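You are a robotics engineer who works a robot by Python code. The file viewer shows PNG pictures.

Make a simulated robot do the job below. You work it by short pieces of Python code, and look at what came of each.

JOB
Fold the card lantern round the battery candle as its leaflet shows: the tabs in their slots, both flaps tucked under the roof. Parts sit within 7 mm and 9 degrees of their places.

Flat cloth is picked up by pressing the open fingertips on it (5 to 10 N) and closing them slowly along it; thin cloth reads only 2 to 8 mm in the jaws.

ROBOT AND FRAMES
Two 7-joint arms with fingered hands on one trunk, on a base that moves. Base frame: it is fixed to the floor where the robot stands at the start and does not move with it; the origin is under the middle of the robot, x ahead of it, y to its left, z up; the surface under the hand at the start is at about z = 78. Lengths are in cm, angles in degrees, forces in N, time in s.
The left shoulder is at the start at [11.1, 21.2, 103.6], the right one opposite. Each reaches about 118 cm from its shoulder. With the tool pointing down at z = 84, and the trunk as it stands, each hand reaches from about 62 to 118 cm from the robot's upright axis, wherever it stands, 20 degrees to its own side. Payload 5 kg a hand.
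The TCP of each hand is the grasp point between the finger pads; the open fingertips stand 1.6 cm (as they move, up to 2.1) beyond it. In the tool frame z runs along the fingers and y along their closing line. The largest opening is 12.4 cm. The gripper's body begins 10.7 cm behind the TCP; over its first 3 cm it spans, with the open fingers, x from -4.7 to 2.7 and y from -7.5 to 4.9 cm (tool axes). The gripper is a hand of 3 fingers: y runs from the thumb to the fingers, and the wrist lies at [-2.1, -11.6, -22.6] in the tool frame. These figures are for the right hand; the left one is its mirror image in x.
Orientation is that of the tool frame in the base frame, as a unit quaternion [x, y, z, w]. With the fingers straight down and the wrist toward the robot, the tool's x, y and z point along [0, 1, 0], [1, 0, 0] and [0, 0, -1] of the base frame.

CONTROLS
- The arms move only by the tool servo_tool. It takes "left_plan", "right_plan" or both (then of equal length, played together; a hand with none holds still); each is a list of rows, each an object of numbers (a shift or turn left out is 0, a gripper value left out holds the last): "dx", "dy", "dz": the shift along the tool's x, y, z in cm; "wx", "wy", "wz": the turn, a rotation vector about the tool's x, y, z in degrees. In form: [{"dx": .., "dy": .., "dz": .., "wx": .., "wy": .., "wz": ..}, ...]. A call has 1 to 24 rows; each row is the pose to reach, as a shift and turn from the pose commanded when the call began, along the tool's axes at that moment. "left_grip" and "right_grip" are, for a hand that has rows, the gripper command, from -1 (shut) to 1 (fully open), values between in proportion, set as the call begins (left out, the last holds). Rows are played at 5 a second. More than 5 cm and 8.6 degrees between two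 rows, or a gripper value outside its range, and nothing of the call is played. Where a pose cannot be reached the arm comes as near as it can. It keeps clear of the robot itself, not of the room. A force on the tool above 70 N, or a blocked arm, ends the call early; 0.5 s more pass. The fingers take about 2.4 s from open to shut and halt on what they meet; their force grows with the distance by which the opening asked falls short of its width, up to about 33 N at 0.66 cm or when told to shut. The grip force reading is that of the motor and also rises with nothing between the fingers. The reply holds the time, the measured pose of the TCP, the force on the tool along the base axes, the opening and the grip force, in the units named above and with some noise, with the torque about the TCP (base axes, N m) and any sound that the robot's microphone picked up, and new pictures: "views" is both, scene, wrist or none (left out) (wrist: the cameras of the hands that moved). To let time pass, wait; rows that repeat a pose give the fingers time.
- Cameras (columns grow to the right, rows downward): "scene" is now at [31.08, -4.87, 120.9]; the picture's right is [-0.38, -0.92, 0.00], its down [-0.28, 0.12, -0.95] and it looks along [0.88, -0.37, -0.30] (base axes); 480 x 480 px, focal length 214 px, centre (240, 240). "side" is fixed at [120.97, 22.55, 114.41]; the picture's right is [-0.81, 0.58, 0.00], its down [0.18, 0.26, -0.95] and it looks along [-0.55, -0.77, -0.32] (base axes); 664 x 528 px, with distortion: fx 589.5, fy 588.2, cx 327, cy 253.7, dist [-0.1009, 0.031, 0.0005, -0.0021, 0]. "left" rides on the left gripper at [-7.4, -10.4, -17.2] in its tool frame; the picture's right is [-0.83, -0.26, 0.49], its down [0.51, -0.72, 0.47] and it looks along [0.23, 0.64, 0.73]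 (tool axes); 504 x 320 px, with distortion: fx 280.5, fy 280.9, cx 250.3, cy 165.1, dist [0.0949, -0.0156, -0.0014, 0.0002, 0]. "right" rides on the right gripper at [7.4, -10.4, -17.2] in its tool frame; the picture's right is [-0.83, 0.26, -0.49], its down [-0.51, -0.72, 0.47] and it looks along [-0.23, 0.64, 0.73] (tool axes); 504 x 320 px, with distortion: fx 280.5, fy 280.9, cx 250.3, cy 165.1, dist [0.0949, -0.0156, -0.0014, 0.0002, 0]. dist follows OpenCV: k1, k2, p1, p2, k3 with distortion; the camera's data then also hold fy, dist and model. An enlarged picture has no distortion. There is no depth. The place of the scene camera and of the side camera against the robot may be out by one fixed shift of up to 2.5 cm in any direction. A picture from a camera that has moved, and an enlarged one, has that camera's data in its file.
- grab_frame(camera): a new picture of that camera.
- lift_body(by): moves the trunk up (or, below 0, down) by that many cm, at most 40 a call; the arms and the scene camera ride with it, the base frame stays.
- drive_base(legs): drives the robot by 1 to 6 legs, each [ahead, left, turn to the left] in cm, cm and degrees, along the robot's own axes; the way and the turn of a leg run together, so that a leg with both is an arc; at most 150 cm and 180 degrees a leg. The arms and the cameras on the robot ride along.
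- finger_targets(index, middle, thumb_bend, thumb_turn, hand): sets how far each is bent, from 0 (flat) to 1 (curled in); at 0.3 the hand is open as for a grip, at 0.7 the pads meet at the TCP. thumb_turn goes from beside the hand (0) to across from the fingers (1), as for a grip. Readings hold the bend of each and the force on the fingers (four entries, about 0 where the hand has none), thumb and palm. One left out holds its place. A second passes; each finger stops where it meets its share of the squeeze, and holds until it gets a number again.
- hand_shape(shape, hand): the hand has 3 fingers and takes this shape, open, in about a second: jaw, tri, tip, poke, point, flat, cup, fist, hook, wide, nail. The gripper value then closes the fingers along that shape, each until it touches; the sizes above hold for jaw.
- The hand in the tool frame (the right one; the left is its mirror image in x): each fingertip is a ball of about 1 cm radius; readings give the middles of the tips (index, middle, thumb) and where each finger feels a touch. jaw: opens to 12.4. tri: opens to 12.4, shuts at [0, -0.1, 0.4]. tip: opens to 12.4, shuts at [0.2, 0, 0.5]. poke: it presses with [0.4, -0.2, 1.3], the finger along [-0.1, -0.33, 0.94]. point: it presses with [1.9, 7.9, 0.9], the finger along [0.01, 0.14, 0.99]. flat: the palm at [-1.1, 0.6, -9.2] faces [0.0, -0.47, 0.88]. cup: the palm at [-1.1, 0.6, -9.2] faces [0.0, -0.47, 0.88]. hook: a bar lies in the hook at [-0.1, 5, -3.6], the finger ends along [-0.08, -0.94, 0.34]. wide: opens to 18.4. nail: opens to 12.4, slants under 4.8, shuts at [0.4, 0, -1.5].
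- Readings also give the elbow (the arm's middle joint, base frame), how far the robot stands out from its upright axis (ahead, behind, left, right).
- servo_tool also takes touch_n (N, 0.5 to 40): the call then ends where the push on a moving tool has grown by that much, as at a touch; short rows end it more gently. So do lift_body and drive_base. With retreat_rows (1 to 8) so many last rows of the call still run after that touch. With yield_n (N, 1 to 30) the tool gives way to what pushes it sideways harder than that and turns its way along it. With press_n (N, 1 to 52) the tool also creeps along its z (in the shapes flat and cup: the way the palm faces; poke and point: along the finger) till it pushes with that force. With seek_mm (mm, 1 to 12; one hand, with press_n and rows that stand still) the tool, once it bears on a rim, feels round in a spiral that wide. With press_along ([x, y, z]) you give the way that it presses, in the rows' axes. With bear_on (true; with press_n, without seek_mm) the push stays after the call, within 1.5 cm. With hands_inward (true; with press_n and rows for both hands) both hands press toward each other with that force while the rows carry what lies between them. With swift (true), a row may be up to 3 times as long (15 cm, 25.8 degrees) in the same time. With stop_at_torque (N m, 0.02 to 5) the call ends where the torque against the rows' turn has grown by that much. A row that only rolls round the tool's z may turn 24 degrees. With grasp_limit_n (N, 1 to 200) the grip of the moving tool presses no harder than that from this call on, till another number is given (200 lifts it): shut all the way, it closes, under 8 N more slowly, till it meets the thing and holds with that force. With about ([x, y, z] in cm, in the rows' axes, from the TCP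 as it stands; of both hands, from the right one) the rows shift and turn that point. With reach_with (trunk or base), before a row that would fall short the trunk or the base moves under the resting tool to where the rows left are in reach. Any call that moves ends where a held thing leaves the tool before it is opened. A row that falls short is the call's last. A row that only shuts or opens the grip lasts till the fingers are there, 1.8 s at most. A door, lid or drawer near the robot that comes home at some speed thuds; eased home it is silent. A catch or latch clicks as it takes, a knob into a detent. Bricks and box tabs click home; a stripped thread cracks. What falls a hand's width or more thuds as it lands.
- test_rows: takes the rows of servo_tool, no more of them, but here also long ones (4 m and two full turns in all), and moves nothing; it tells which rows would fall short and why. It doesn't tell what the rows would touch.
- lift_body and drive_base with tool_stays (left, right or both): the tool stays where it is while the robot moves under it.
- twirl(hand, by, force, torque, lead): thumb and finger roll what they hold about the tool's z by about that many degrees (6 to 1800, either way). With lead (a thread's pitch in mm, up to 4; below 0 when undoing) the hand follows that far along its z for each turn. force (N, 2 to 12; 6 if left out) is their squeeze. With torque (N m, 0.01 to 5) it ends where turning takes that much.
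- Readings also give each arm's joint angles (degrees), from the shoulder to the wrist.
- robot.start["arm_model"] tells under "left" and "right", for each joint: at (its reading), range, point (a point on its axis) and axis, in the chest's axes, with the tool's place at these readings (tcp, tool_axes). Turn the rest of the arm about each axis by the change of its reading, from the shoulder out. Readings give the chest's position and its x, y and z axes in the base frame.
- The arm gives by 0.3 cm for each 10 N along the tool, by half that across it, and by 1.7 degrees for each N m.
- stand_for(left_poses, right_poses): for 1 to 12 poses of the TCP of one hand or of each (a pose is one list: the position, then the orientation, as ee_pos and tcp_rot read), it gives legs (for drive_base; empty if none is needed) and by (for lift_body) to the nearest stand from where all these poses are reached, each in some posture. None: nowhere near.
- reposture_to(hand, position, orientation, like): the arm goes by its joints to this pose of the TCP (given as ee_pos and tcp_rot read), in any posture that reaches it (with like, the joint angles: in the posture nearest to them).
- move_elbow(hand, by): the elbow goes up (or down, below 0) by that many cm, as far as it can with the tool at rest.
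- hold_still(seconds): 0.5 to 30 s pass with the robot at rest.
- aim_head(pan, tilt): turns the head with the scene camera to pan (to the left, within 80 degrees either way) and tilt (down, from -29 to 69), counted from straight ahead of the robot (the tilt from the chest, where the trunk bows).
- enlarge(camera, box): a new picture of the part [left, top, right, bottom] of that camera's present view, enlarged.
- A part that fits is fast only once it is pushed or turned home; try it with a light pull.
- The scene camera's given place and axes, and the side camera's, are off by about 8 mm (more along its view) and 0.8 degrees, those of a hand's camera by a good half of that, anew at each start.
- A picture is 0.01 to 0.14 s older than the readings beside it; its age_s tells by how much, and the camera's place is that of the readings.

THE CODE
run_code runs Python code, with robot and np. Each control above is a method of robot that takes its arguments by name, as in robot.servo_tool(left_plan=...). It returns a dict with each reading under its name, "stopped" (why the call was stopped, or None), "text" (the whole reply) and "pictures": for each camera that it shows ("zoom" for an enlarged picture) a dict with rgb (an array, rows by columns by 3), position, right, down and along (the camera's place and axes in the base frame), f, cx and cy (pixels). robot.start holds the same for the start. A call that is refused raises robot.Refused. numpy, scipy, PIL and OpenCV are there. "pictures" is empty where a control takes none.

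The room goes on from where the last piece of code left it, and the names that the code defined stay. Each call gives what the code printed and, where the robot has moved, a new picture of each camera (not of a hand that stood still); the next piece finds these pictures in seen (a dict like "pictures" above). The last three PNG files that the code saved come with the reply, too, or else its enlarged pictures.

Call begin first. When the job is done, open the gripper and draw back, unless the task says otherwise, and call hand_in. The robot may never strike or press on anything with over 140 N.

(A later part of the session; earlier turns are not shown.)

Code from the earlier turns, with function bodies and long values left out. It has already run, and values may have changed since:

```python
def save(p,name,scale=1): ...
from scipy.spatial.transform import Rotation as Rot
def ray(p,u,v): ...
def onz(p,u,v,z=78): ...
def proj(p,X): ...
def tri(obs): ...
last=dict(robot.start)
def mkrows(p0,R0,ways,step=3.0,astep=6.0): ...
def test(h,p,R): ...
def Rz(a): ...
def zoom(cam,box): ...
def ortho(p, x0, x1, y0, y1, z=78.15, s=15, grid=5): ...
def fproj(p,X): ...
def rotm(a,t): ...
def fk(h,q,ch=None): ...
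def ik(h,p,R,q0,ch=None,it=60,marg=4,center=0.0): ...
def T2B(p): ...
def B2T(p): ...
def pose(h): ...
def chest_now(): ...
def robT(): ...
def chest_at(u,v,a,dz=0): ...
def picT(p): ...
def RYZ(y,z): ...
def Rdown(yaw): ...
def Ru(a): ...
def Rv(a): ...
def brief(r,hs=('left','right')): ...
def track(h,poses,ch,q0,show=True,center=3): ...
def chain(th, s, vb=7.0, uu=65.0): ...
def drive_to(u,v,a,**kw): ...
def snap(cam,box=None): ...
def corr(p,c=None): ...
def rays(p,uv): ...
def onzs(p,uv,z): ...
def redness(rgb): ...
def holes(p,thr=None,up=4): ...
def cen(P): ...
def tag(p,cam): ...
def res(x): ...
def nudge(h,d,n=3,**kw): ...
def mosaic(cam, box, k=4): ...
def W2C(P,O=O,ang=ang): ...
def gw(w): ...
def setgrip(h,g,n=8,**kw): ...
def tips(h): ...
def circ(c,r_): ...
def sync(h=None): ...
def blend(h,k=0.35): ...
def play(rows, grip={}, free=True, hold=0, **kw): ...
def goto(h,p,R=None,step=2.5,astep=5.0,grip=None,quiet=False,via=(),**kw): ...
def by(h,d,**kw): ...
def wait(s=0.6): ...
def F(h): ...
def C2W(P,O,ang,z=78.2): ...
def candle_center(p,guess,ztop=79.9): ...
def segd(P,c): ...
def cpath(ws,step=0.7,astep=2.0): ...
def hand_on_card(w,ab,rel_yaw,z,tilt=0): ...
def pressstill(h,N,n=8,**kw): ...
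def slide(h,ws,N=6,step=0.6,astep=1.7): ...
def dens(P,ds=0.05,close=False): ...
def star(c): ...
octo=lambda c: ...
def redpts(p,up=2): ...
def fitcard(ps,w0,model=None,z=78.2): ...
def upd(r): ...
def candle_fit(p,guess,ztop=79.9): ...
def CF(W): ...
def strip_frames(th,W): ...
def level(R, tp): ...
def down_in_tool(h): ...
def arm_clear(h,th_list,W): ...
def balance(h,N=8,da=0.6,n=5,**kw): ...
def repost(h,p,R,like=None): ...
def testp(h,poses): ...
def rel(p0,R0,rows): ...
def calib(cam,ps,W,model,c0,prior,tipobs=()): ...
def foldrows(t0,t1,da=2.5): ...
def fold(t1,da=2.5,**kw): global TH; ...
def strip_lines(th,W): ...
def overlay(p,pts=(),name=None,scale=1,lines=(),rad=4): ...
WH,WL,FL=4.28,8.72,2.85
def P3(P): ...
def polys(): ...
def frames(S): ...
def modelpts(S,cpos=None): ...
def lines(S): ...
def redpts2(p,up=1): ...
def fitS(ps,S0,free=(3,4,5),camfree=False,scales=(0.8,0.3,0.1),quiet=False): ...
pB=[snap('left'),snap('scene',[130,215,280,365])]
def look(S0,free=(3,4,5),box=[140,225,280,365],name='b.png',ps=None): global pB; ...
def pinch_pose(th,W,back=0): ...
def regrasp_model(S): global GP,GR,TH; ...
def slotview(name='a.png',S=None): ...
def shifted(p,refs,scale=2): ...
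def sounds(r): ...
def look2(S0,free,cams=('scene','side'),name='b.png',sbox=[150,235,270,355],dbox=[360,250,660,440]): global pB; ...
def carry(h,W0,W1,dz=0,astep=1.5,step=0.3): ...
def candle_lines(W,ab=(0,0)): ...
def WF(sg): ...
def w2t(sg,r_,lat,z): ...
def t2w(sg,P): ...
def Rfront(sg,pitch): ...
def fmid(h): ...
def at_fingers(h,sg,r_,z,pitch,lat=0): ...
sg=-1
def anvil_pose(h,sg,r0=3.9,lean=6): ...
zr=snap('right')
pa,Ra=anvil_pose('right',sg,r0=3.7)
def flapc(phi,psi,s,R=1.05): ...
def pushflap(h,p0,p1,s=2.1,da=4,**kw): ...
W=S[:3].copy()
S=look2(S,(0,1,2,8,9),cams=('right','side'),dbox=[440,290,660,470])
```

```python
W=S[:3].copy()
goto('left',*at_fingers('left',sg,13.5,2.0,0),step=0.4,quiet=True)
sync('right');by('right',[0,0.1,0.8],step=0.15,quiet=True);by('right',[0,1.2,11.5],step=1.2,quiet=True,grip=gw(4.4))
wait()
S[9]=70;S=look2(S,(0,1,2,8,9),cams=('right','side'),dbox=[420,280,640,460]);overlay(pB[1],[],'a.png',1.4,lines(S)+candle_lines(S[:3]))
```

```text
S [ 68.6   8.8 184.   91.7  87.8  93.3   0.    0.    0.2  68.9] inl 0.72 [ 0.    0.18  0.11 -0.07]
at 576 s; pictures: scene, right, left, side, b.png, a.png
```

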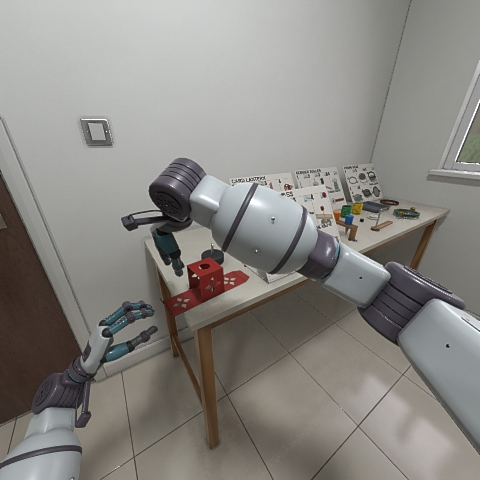

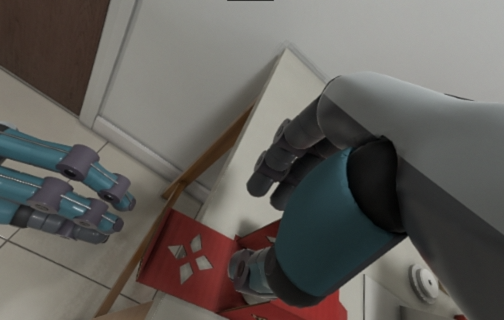

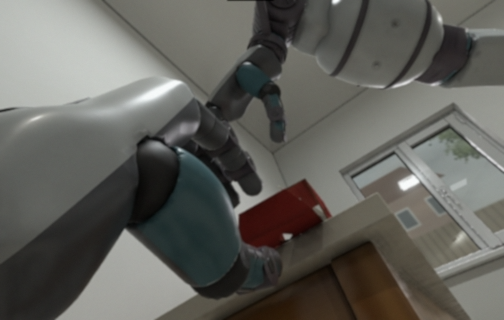

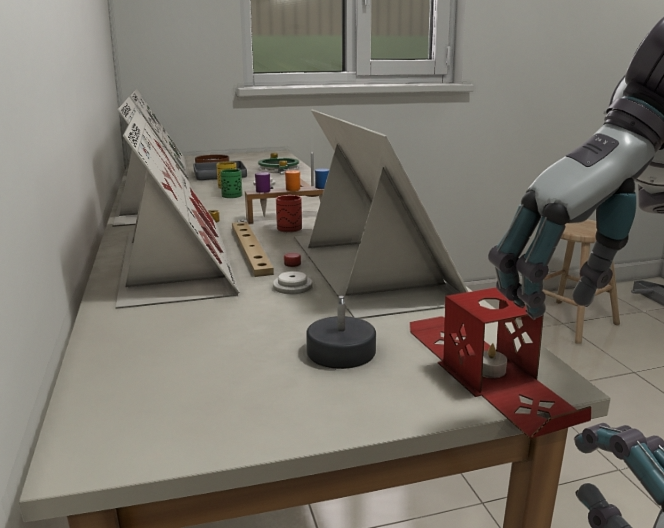

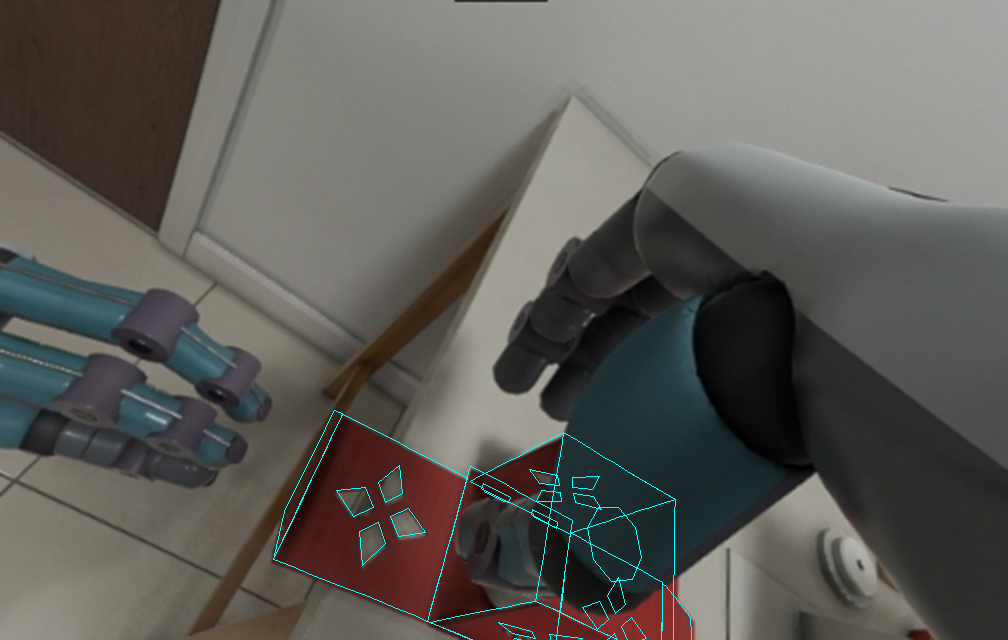

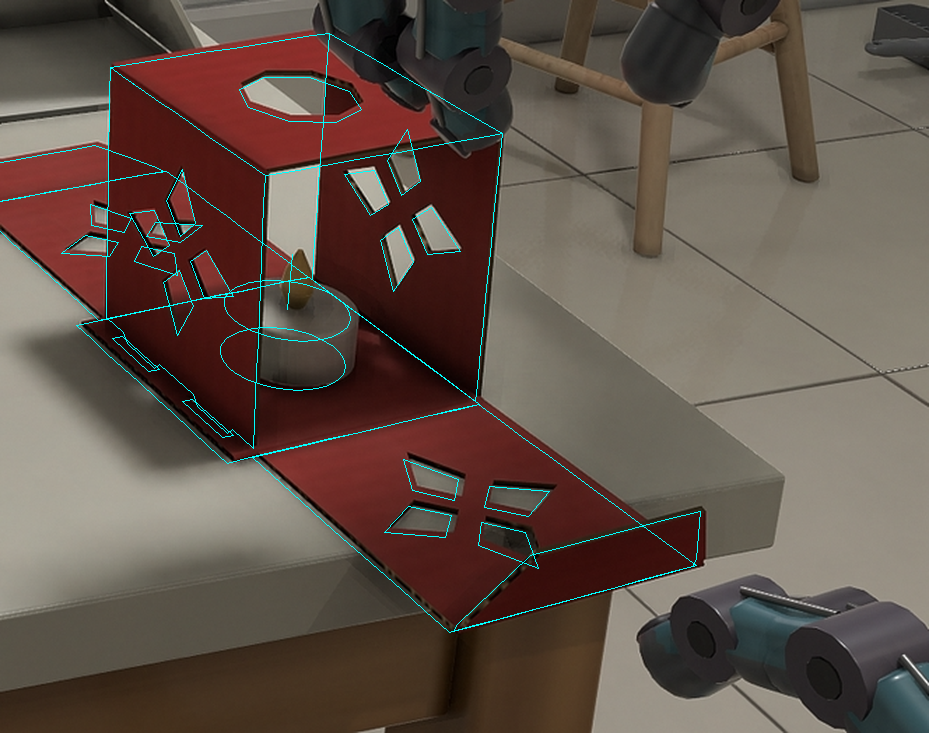

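```python
W=S[:3].copy()
def top_grip(h,boff,z=86.3,N=10):
    pc=C2W([(-0.3,boff)],W[:2],W[2],0)[0];Rg=Rdown(W[2]-180)
    pg=pc-Rg.apply([0.35 if h=='left' else -0.35,0,0])
    goto(h,pg+[0,0,93],Rg,quiet=True,grip=gw(11));wait(1.2)
    goto(h,pg+[0,0,89.5],Rg,step=1,quiet=True)
    r=goto(h,pg+[0,0,z],Rg,step=0.4,touch_n=2,quiet=True)
    if r['stopped']: print('touched early',pose(h)[0]);return r
    r=setgrip(h,-1,n=14,grasp_limit_n=6);r=setgrip(h,-1,n=3,grasp_limit_n=N);brief(r,[h]);print(last[h+'_fingertips']);return r
top_grip('right',0.9)
S=look2(S,(0,1,2,8,9),cams=('right','side'),dbox=[420,280,640,460],name=None);W=S[:3].copy()
carry('right',W,(68,9.0,180))
for i in range(4):
    if F('right')[2]>2:break
    by('right',[0,0,-0.08],step=0.04,hold=3,free=False,quiet=True);print(F('right'))
S[:3]=(68,9,180);S=look2(S,(0,1,2,8,9),cams=('right','side'),dbox=[420,280,640,460]);W=S[:3].copy()
```

```text
right T [68.94  8.36 86.19] y [ 1.    0.07 -0.01] z [-0.01  0.   -1.  ] F [-0.53 -0.3   0.1 ] w 7.56 ff [6.9, 3.1, 0.0, 0.0, 10.0, 0.1] 
   q [111.6, 16.4, -61.3, 90.2, 57.7, -79.3, 23.5] elb [ 20.24 -11.72  92.47]
[[0.92, 4.43, 0.56], [-1.46, 4.49, 0.49], [0.12, -5.28, 0.44]]
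S [ 68.2   8.8 183.9  91.7  87.8  93.3   0.    0.    0.5  69. ] inl 0.82 [ 0.    0.06  0.1  -0.09]
[ 0.14 -0.01  0.5 ] None []
[0.76 0.38 1.23]
[0.71 0.36 2.35]
S [ 67.9   9.1 179.8  91.7  87.8  93.3   0.    0.    0.4  68.5] inl 0.79 [-0.03 -0.   -0.05 -0.07]
at 591 s; pictures: scene, right, left, side, b.png
```

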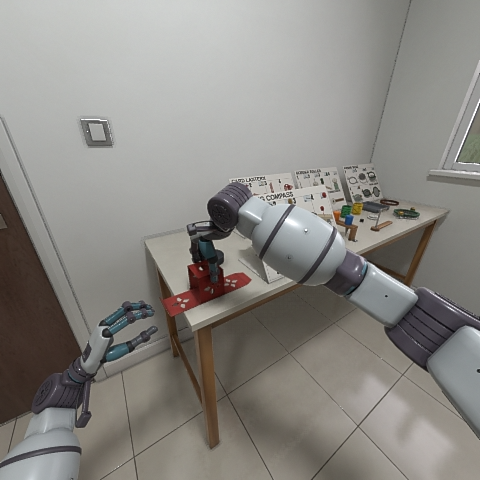

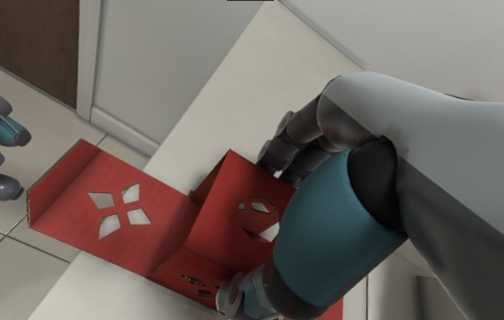

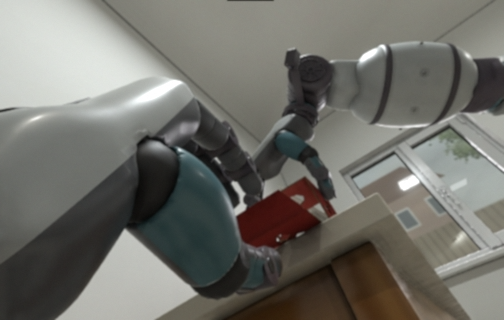

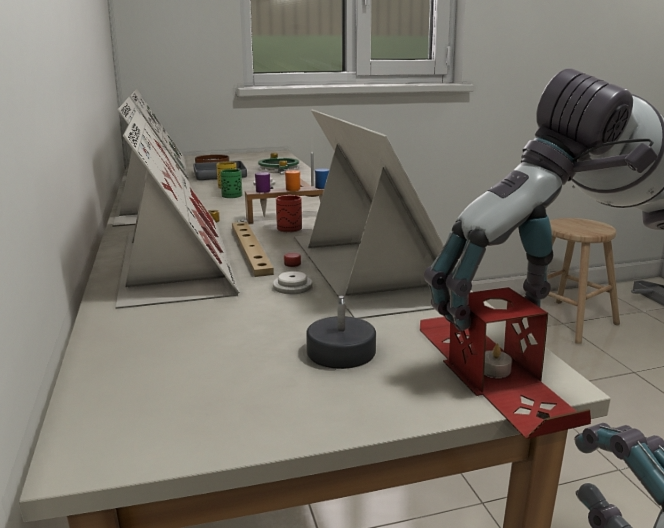

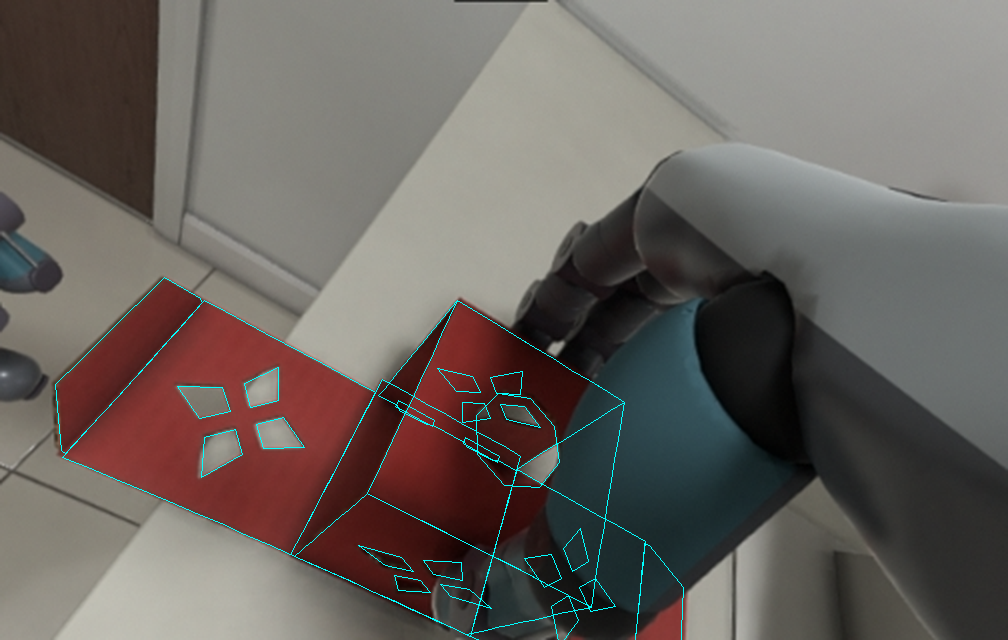

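```python
setgrip('left',gw(1.7),n=7);print(last['left_fingertips'])
def wingc(phi,s,R=1.12):
    f=np.radians(phi);return s*np.array([np.cos(f),np.sin(f)])+R*np.array([np.sin(f),-np.cos(f)])
def pushwing(h,p0,p1,s=7.5,da=3.5,pitch=0,**kw):
    n=int(np.ceil(abs(p1-p0)/da));rows=[at_fingers(h,sg,*wingc(p0+(p1-p0)*i/n,s),pitch) for i in range(1,n+1)]
    r=play({h:rows},hold=3,free=False,**kw);print(p1,t2w(sg,tips(h))[:2].ravel(),F(h),last[h+'_finger forces'],r['stopped'],sounds(r));return r
goto('left',*at_fingers('left',sg,13,-3.2,0),step=1,quiet=True)
goto('left',*at_fingers('left',sg,7.6,-3.2,0),step=0.6,quiet=True)
pushwing('left',-14,35)
pushwing('left',35,65)
def lookw(S0,phi,psi,name='b.png',free=(0,1,2)):
    global pB
    S0=S0.copy();i=8 if sg<0 else 6;S0[i]=phi;S0[i+1]=psi
    pB=[snap(c,b) for c,b in VIEWS]
    S1=fitS(pB,S0,free=tuple(free)+(i,i+1),camfree=True,scales=(1.0,0.4,0.15))
    if name:
        ims=[np.array(overlay(p,[],None,720/p['rgb'].shape[0],lines(S1))) for p in pB[:2]];save(np.hstack(ims),name)
    return S1
VIEWS=[('scene',[150,240,240,330]),('right',[60,90,330,320]),('side',[420,270,620,430])]
S=lookw(S,65,69)
```

```text
[[-0.88, 1.8, 0.49], [1.63, 1.84, 0.47], [0.04, -1.99, 0.33]]
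35 [ 6.83  1.15  3.28  6.86 -1.36  3.32] [ 0.02 -0.   -0.22] [0.0, 0.4, 0.0, 0.1, 0.1, 0.1] None []
65 [ 4.15  1.3   6.33  4.18 -1.21  6.37] [ 0.01  0.63 -0.16] [0.4, 0.0, 0.1, 0.0, 0.0, 0.1] None []
S [ 67.9   9.  180.   91.7  87.8  93.3   0.    0.   62.9  70.2] inl 0.81 [-0.03 -0.07 -0.03 -0.06 -0.05 -0.08]
Traceback (most recent call last):
  File "code87", line 21, in <module>
    S=lookw(S,65,69)
  File "code87", line 18, in lookw
    ims=[np.array(overlay(p,[],None,720/p['rgb'].shape[0],lines(S1))) for p in pB[:2]];save(np.hstack(ims),name)
                                                                                            ~~~~~~~~~^^^^^
ValueError: all the input array dimensions except for the concatenation axis must match exactly, but along dimension 0, the array at index 0 has size 720 and the array at index 1 has size 719
at 602 s; pictures: scene, left, side, 536_zoom.png, 537_zoom.png, 538_zoom.png
```

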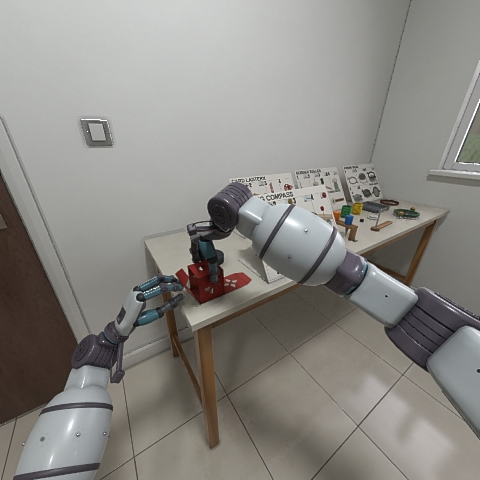

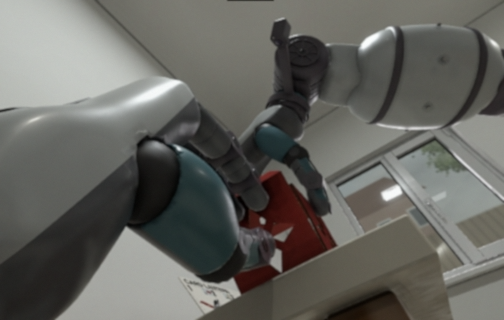

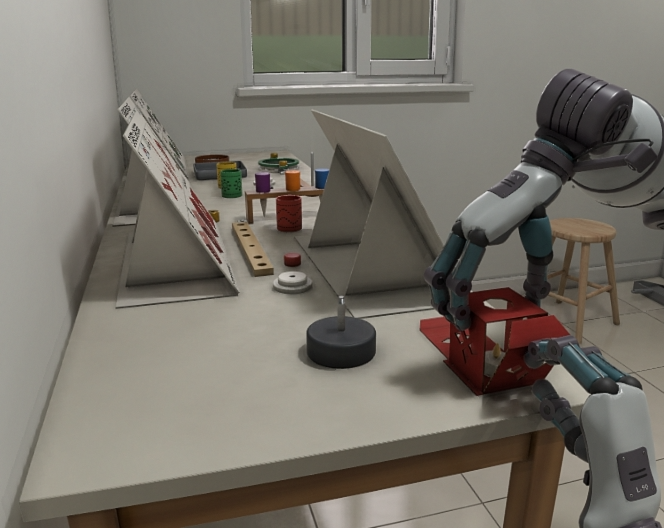

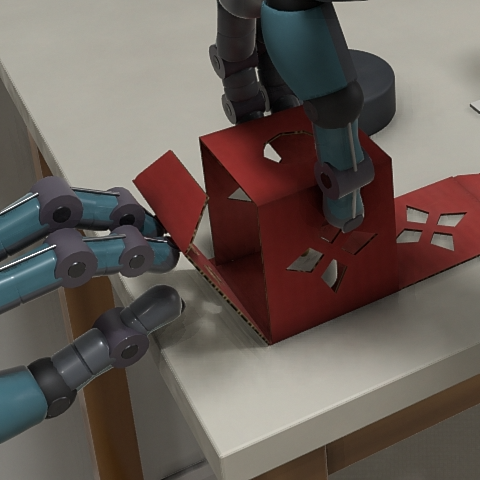

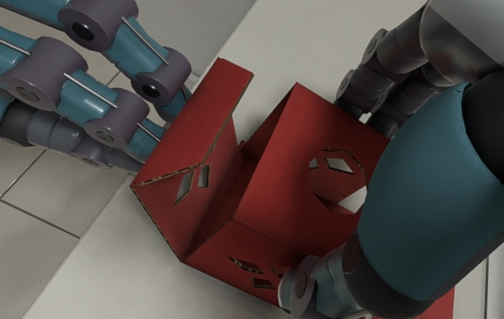

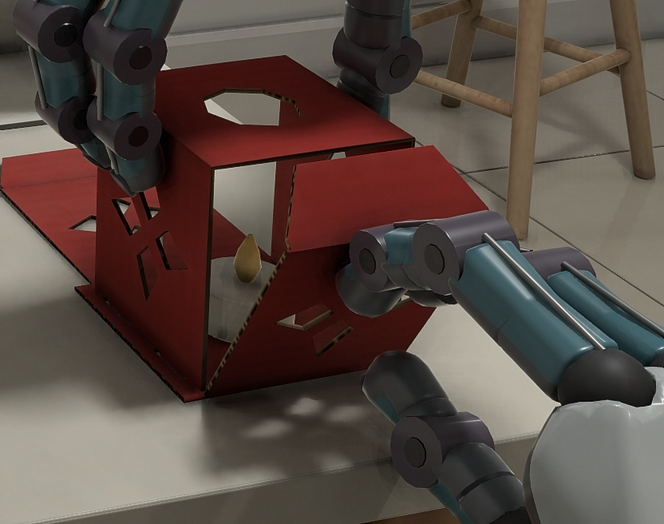

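```python
def lookw(S0,phi,psi,name='b.png',free=(0,1,2),ov=True):
    global pB
    S0=S0.copy();i=8 if sg<0 else 6;S0[i]=phi;S0[i+1]=psi
    pB=[snap(c,b) for c,b in VIEWS]
    S1=fitS(pB,S0,free=tuple(free)+(i,i+1),camfree=True,scales=(1.0,0.4,0.15))
    if name:
        ims=[np.array(overlay(p,[],None,642/p['rgb'].shape[0],lines(S1) if ov else []))[:640] for p in pB[:2]];save(np.hstack(ims),name)
    return S1
pushwing('left',65,76,da=2)
S=lookw(S,74,70,name=None)
pushwing('left',76,42)
S=lookw(S,49,70);W=S[:3].copy()
def corner(h,phi,psi,sf,Rf=0.9,Rt=0.95,lat=0):
    t=np.array(last[h+'_fingertips']);d=fmid(h)-t[2];D=np.hypot(d[1],d[2]);cf=flapc(phi,psi,sf,Rf)
    ss=np.arange(3,8.6,0.01);cs=np.array([wingc(phi,s,Rt) for s in ss]);k=np.abs(np.linalg.norm(cs-cf,axis=1)-D).argmin();ct=cs[k]
    pitch=np.degrees(np.arctan2(ct[0]-cf[0],cf[1]-ct[1])-np.arctan2(d[2],d[1]))
    return cf,pitch,ss[k]
for a in [(50,70,1.4),(55,85,1.4),(60,100,1.3),(64,109,1.2),(72,109,1.1),(76,108,0.9)]: print(a,corner('left',*a))
```

```text
76 [ 2.93  1.2   6.94  2.95 -1.31  6.98] [-0.03 -0.11  0.11] [0.3, 0.0, 0.0, 0.0, 0.1, 0.1] None []
S [ 67.9   9.  180.3  91.7  87.8  93.3   0.    0.   74.3  71.6] inl 0.75 [-0.01 -0.06 -0.04 -0.09 -0.08 -0.11]
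42 [ 6.5   1.29  4.18  6.53 -1.22  4.22] [-0.27  0.13 -0.1 ] [0.0, 0.0, 0.1, 0.1, 0.1, 0.0] None []
S [ 67.9   9.  180.1  91.7  87.8  93.3   0.    0.   44.3  70.4] inl 0.79 [-0.03 -0.06 -0.06 -0.06 -0.06 -0.08]
(50, 70, 1.4) (array([5.68, 8.34]), np.float64(-11.380697368299906), np.float64(6.76999999999992))
(55, 85, 1.4) (array([4.51, 8.73]), np.float64(-0.807785577071981), np.float64(6.669999999999922))
(60, 100, 1.3) (array([3.45, 8.84]), np.float64(6.5234215287623325), np.float64(6.409999999999927))
(64, 109, 1.2) (array([2.74, 8.88]), np.float64(10.327847801150229), np.float64(6.199999999999932))
(72, 109, 1.1) (array([1.58, 9.17]), np.float64(16.536571652155523), np.float64(6.159999999999933))
(76, 108, 0.9) (array([1.15, 9.3 ]), np.float64(16.838174166282567), np.float64(6.099999999999934))
at 607 s; pictures: scene, left, side, b.png
```

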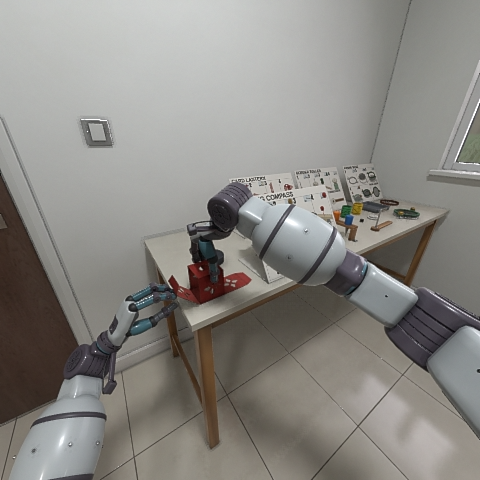

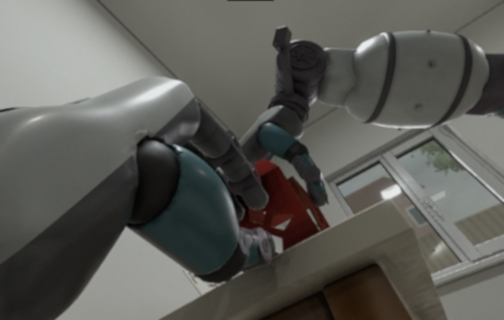

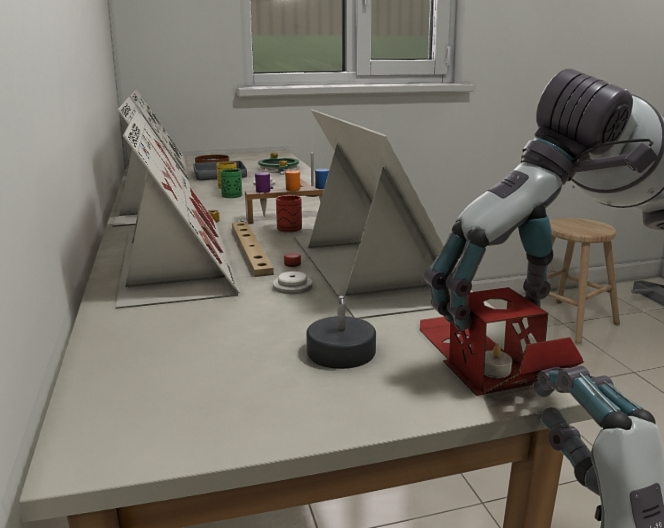

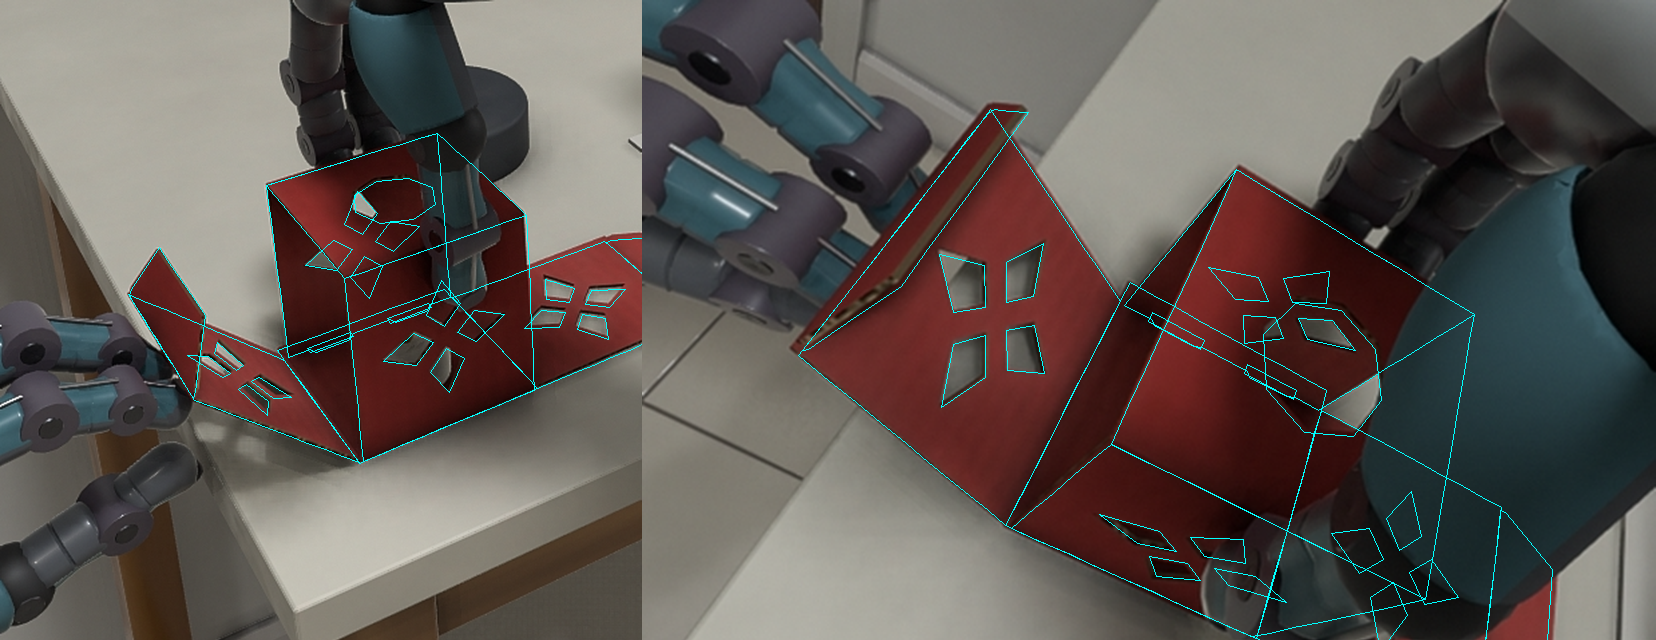

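```python
CO=np.zeros(2)
def cornerpose(h,phi,psi,sf,back=0):
    cf,pitch,st=corner(h,phi,psi,sf);return at_fingers(h,sg,cf[0]+back+CO[0],cf[1]+CO[1],pitch)
def cornermove(h,a0,a1,n,**kw):
    a0,a1=np.array(a0,float),np.array(a1,float)
    r=play({h:[cornerpose(h,*(a0+(a1-a0)*i/n)) for i in range(1,n+1)]},hold=3,free=False,**kw)
    print(a1,t2w(sg,tips(h))[:,[0,2]].ravel(),F(h),last[h+'_finger forces'],r['stopped'],sounds(r));return r
by('left',w2t(sg,3,0,0)-w2t(sg,0,0,0),step=0.6,quiet=True)
goto('left',*cornerpose('left',44,70,1.5,back=2.5),step=0.8,astep=3,quiet=True)
goto('left',*cornerpose('left',44,70,1.5),step=0.3,quiet=True)
cornermove('left',(44,70,1.5),(54,88,1.4),10)
cornermove('left',(54,88,1.4),(62,108,1.3),12)
S=lookw(S,62,105)
```

```text
[54.  88.   1.4] [4.57 8.59 4.58 8.63 4.67 4.8 ] [-0.3  -0.08  0.98] [0.0, 0.7, 0.1, 0.0, 0.1, 0.1] None []
[ 62.  108.    1.3] [3.12 8.9  3.13 8.94 3.92 5.19] [-0.1   1.29  2.31] [1.5, 1.5, 0.1, 0.0, 0.1, 0.0] None []
S [ 67.9   9.  179.9  91.7  87.8  93.3   0.    0.   63.7 107.4] inl 0.74 [-0.04 -0.09 -0.01 -0.06 -0.07 -0.1 ]
at 618 s; pictures: scene, left, side, b.png
```

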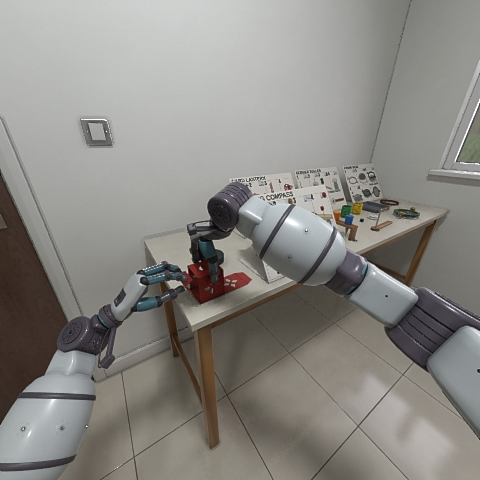

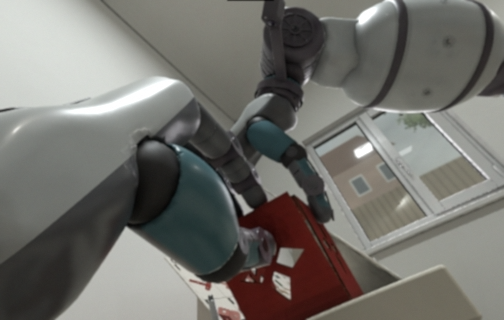

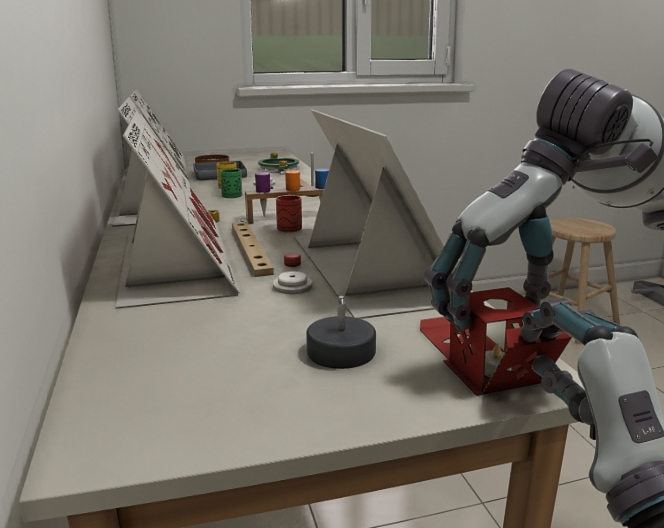

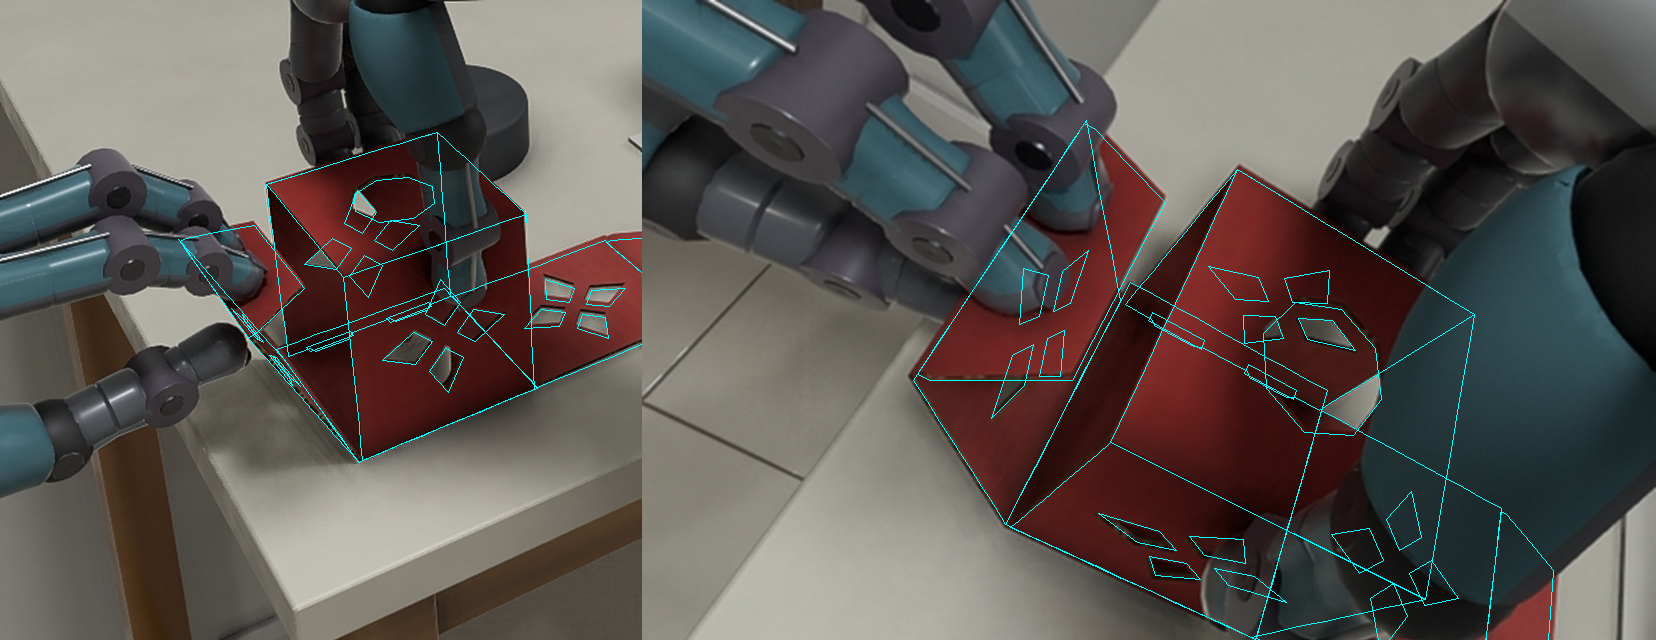

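```python
cornermove('left',(62,108,1.3),(69,108,1.2),8)
S=lookw(S,70,107,name=None)
cornermove('left',(69,108,1.2),(75.5,107,1.05),8)
S=lookw(S,76,106,ov=False);save(snap('side',[460,290,570,380]),'a.png',1.4)
```

```text
[ 69.  108.    1.2] [2.09 9.19 2.09 9.23 3.22 5.57] [0.04 0.75 2.28] [1.2, 1.2, 0.0, 0.0, 0.0, 0.1] None []
S [ 67.9   9.1 180.   91.7  87.8  93.3   0.    0.   70.1 123.2] inl 0.69 [-0.02 -0.08 -0.07 -0.06 -0.04 -0.11]
[ 75.5  107.     1.05] [1.1  9.22 1.23 9.36 2.58 5.96] [0.18 0.46 1.2 ] [1.6, 1.0, 0.1, 0.1, 1.8, 0.1] None []
S [ 67.9   9.1 180.   91.7  87.8  93.3   0.    0.   74.9 112.2] inl 0.70 [ 0.04 -0.09 -0.   -0.03 -0.05 -0.12]
at 623 s; pictures: scene, left, side, b.png, a.png
```

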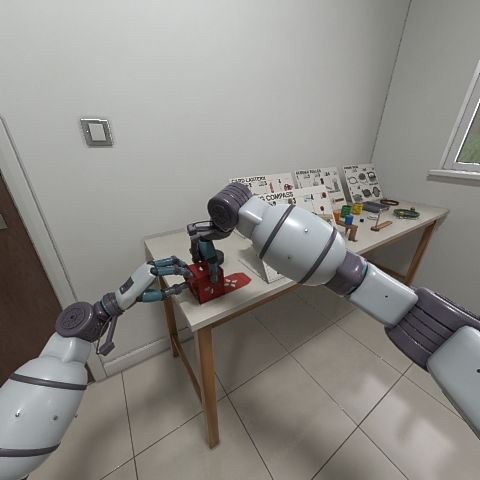

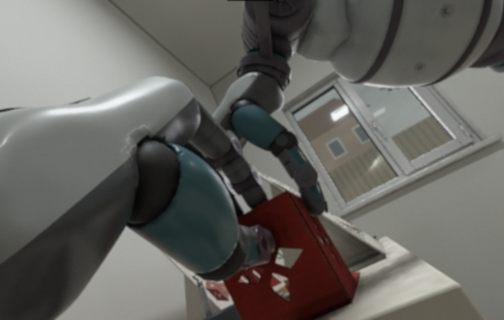

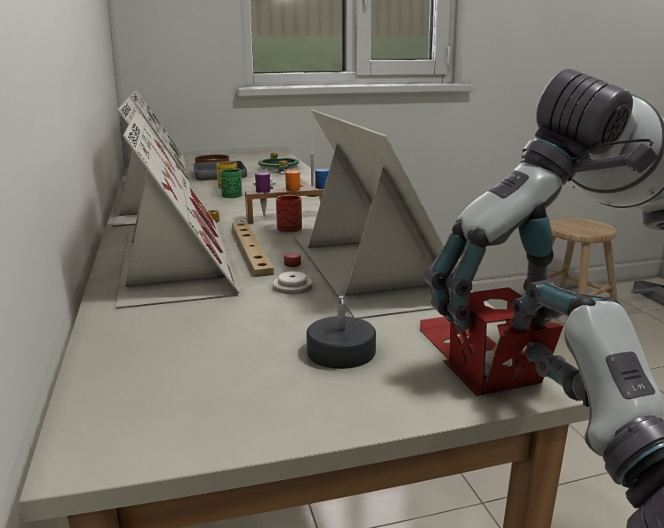

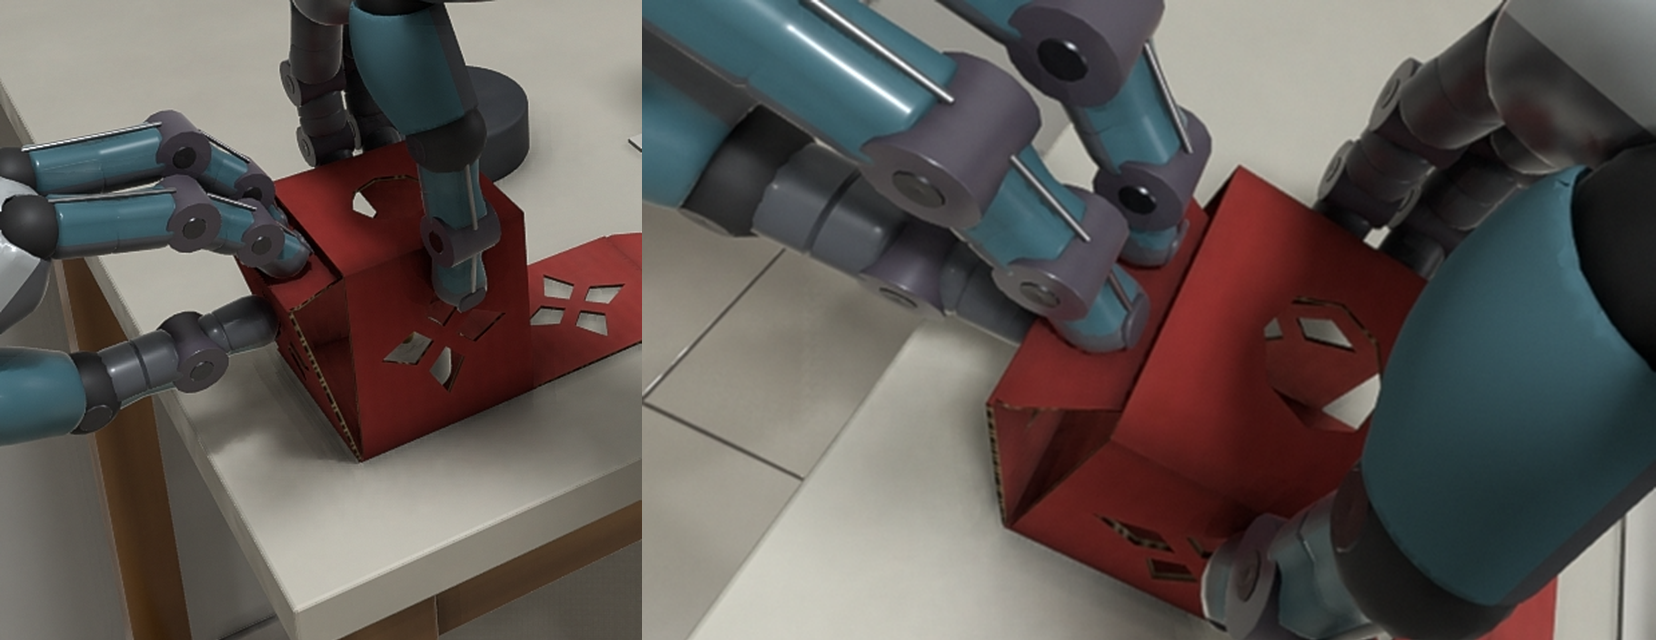

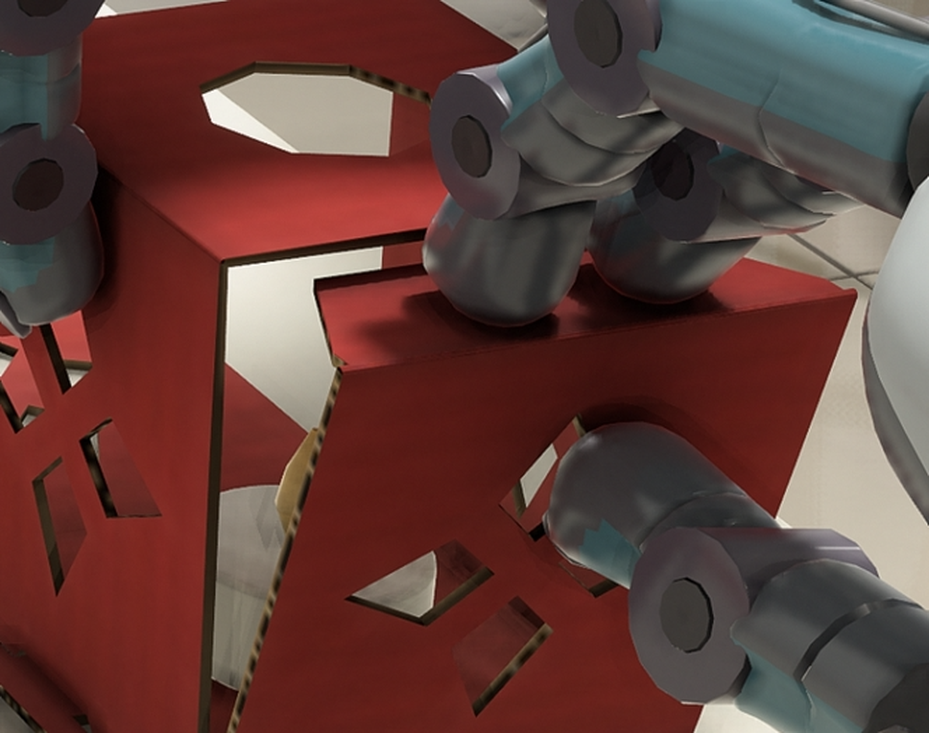

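```python
import inspect
brief(last if 'text' in last else {'text':''})
print(t2w(sg,tips('left')));print(t2w(sg,tips('right')))
print(last['left_fingertips'],last['left_finger forces'])
S1=lookw(S,75,110,'b.png',ov=False);print(S1)
p=snap('left',None);save(p['rgb'],'c.png')
save(pB[2]['rgb'],'a.png')
```

```text
left T [67.48 15.57 85.86] y [-0.   -0.32  0.95] z [ 0.   -0.95 -0.32] F [-0.98  1.24  2.5 ] w 1.71 ff [1.6, 1.0, 0.1, 0.1, 1.8, 0.1] 
   q [51.6, 27.6, 1.1, 106.3, 117.8, -43.0, -68.4] elb [39.27 67.61 63.87]
right T [68.65  8.56 86.15] y [ 1.    0.   -0.01] z [-0.01 -0.   -1.  ] F [-0.08 -0.67  2.5 ] w 7.53 ff [6.3, 4.0, 0.0, 0.0, 10.3, 0.1] 
   q [111.5, 16.3, -61.7, 91.4, 55.1, -80.7, 28.3] elb [ 20.25 -11.85  92.68]
  > 5.63 times; it has an f, cx and cy of its own
[[ 1.1   1.32  9.22]
 [ 1.23 -1.2   9.36]
 [ 2.58  0.42  5.96]]
[[-3.84 -5.16  7.47]
 [-6.34 -5.27  7.51]
 [-4.64  4.6   7.75]]
[[-0.89, 1.76, 0.63], [1.63, 1.84, 0.47], [0.0, -1.81, 0.27]] [1.6, 1.0, 0.1, 0.1, 1.8, 0.1]
S [ 67.9   9.1 180.   91.7  87.8  93.3   0.    0.   75.3 112.6] inl 0.71 [ 0.01 -0.1  -0.04 -0.04 -0.05 -0.1 ]
[ 67.91   9.07 179.98  91.7   87.85  93.29   0.     0.    75.27 112.61]
at 623 s; pictures: b.png, c.png, a.png
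```

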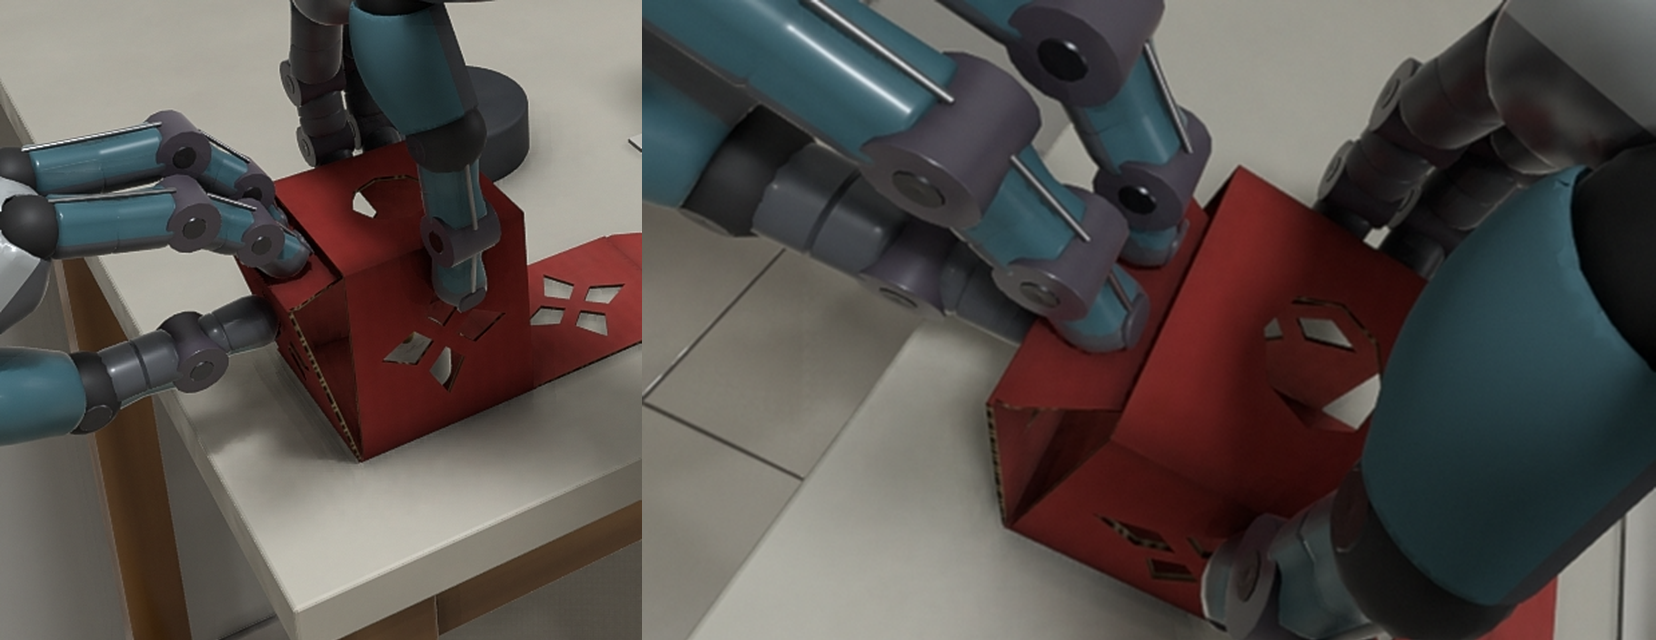

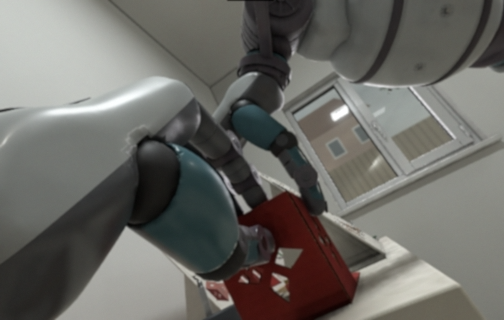

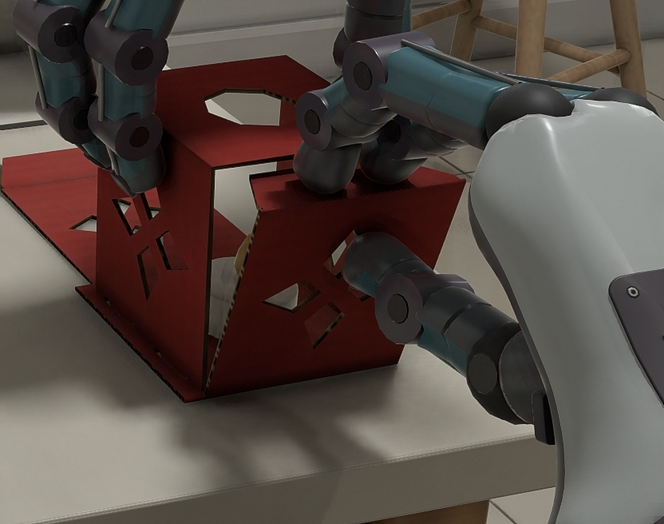

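```python
print([k for k in last.keys() if k.startswith('left')]);print({k:last[k] for k in last if k.startswith('left') and 'bend' in k})
o,R0=WF(sg)
r=by('left',R0.apply([-0.2,0,0.05]),step=0.1,free=False,hold=3,quiet=True)
print(t2w(sg,tips('left')),F('left'),last['left_finger forces'])
```

```text
['left_ee_pos', 'left_tcp_rot', 'left_wrist_force', 'left_torque', 'left_gripper_width', 'left_grip_force', 'left_shape', 'left_bend', 'left_finger forces', 'left_fingertips', 'left_joint angles', 'left_elbow', "left joints allow a turn about the tool's z of", 'left_touch', 'left_still pressing with', 'left_mean force']
{'left_bend': [0.65, 0.65, 0.64, 1.0]}
[[ 0.97  1.29  9.2 ]
 [ 0.9  -1.24  9.4 ]
 [ 2.23  0.41  6.1 ]] [-0.1   0.69  1.44] [1.9, 1.1, 0.0, 0.1, 2.0, 0.0]
at 625 s; pictures: scene, side
```

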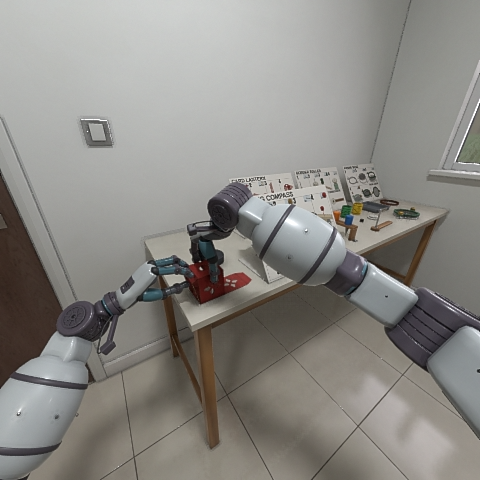

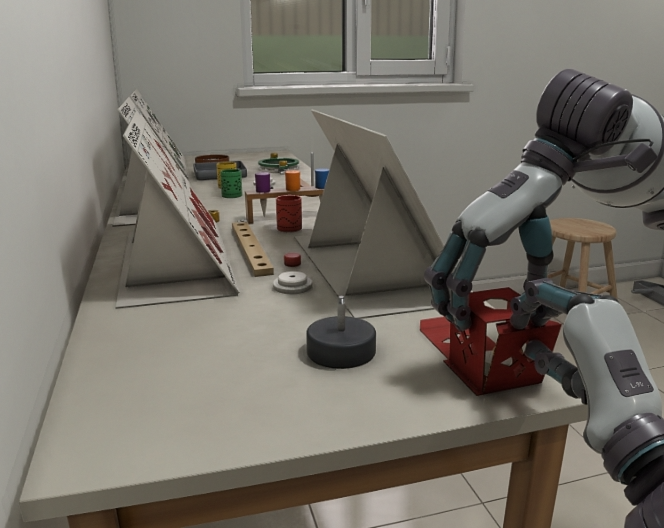

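```python
r=upd(robot.finger_targets(index=0.55,middle=0.55,hand='left'))
print(t2w(sg,tips('left')),F('left'),last['left_finger forces'],last['left_bend'],sounds(r))
S1=lookw(S,78,100,'b.png',ov=False)
save(pB[2]['rgb'],'a.png')
```

```text
[[ 0.55  1.3  10.41]
 [ 0.49 -1.14 10.54]
 [ 2.2   0.4   6.07]] [-0.09  0.71  0.38] [0.0, 0.0, 0.0, 0.0, 0.4, 0.0] [0.58, 0.56, 0.66, 1.0] []
S [ 67.9   9.  179.8  91.7  87.8  93.3   0.    0.   78.4  89.3] inl 0.69 [-0.   -0.11 -0.03 -0.06 -0.03 -0.07]
at 626 s; pictures: scene, left, side, b.png, a.png
```

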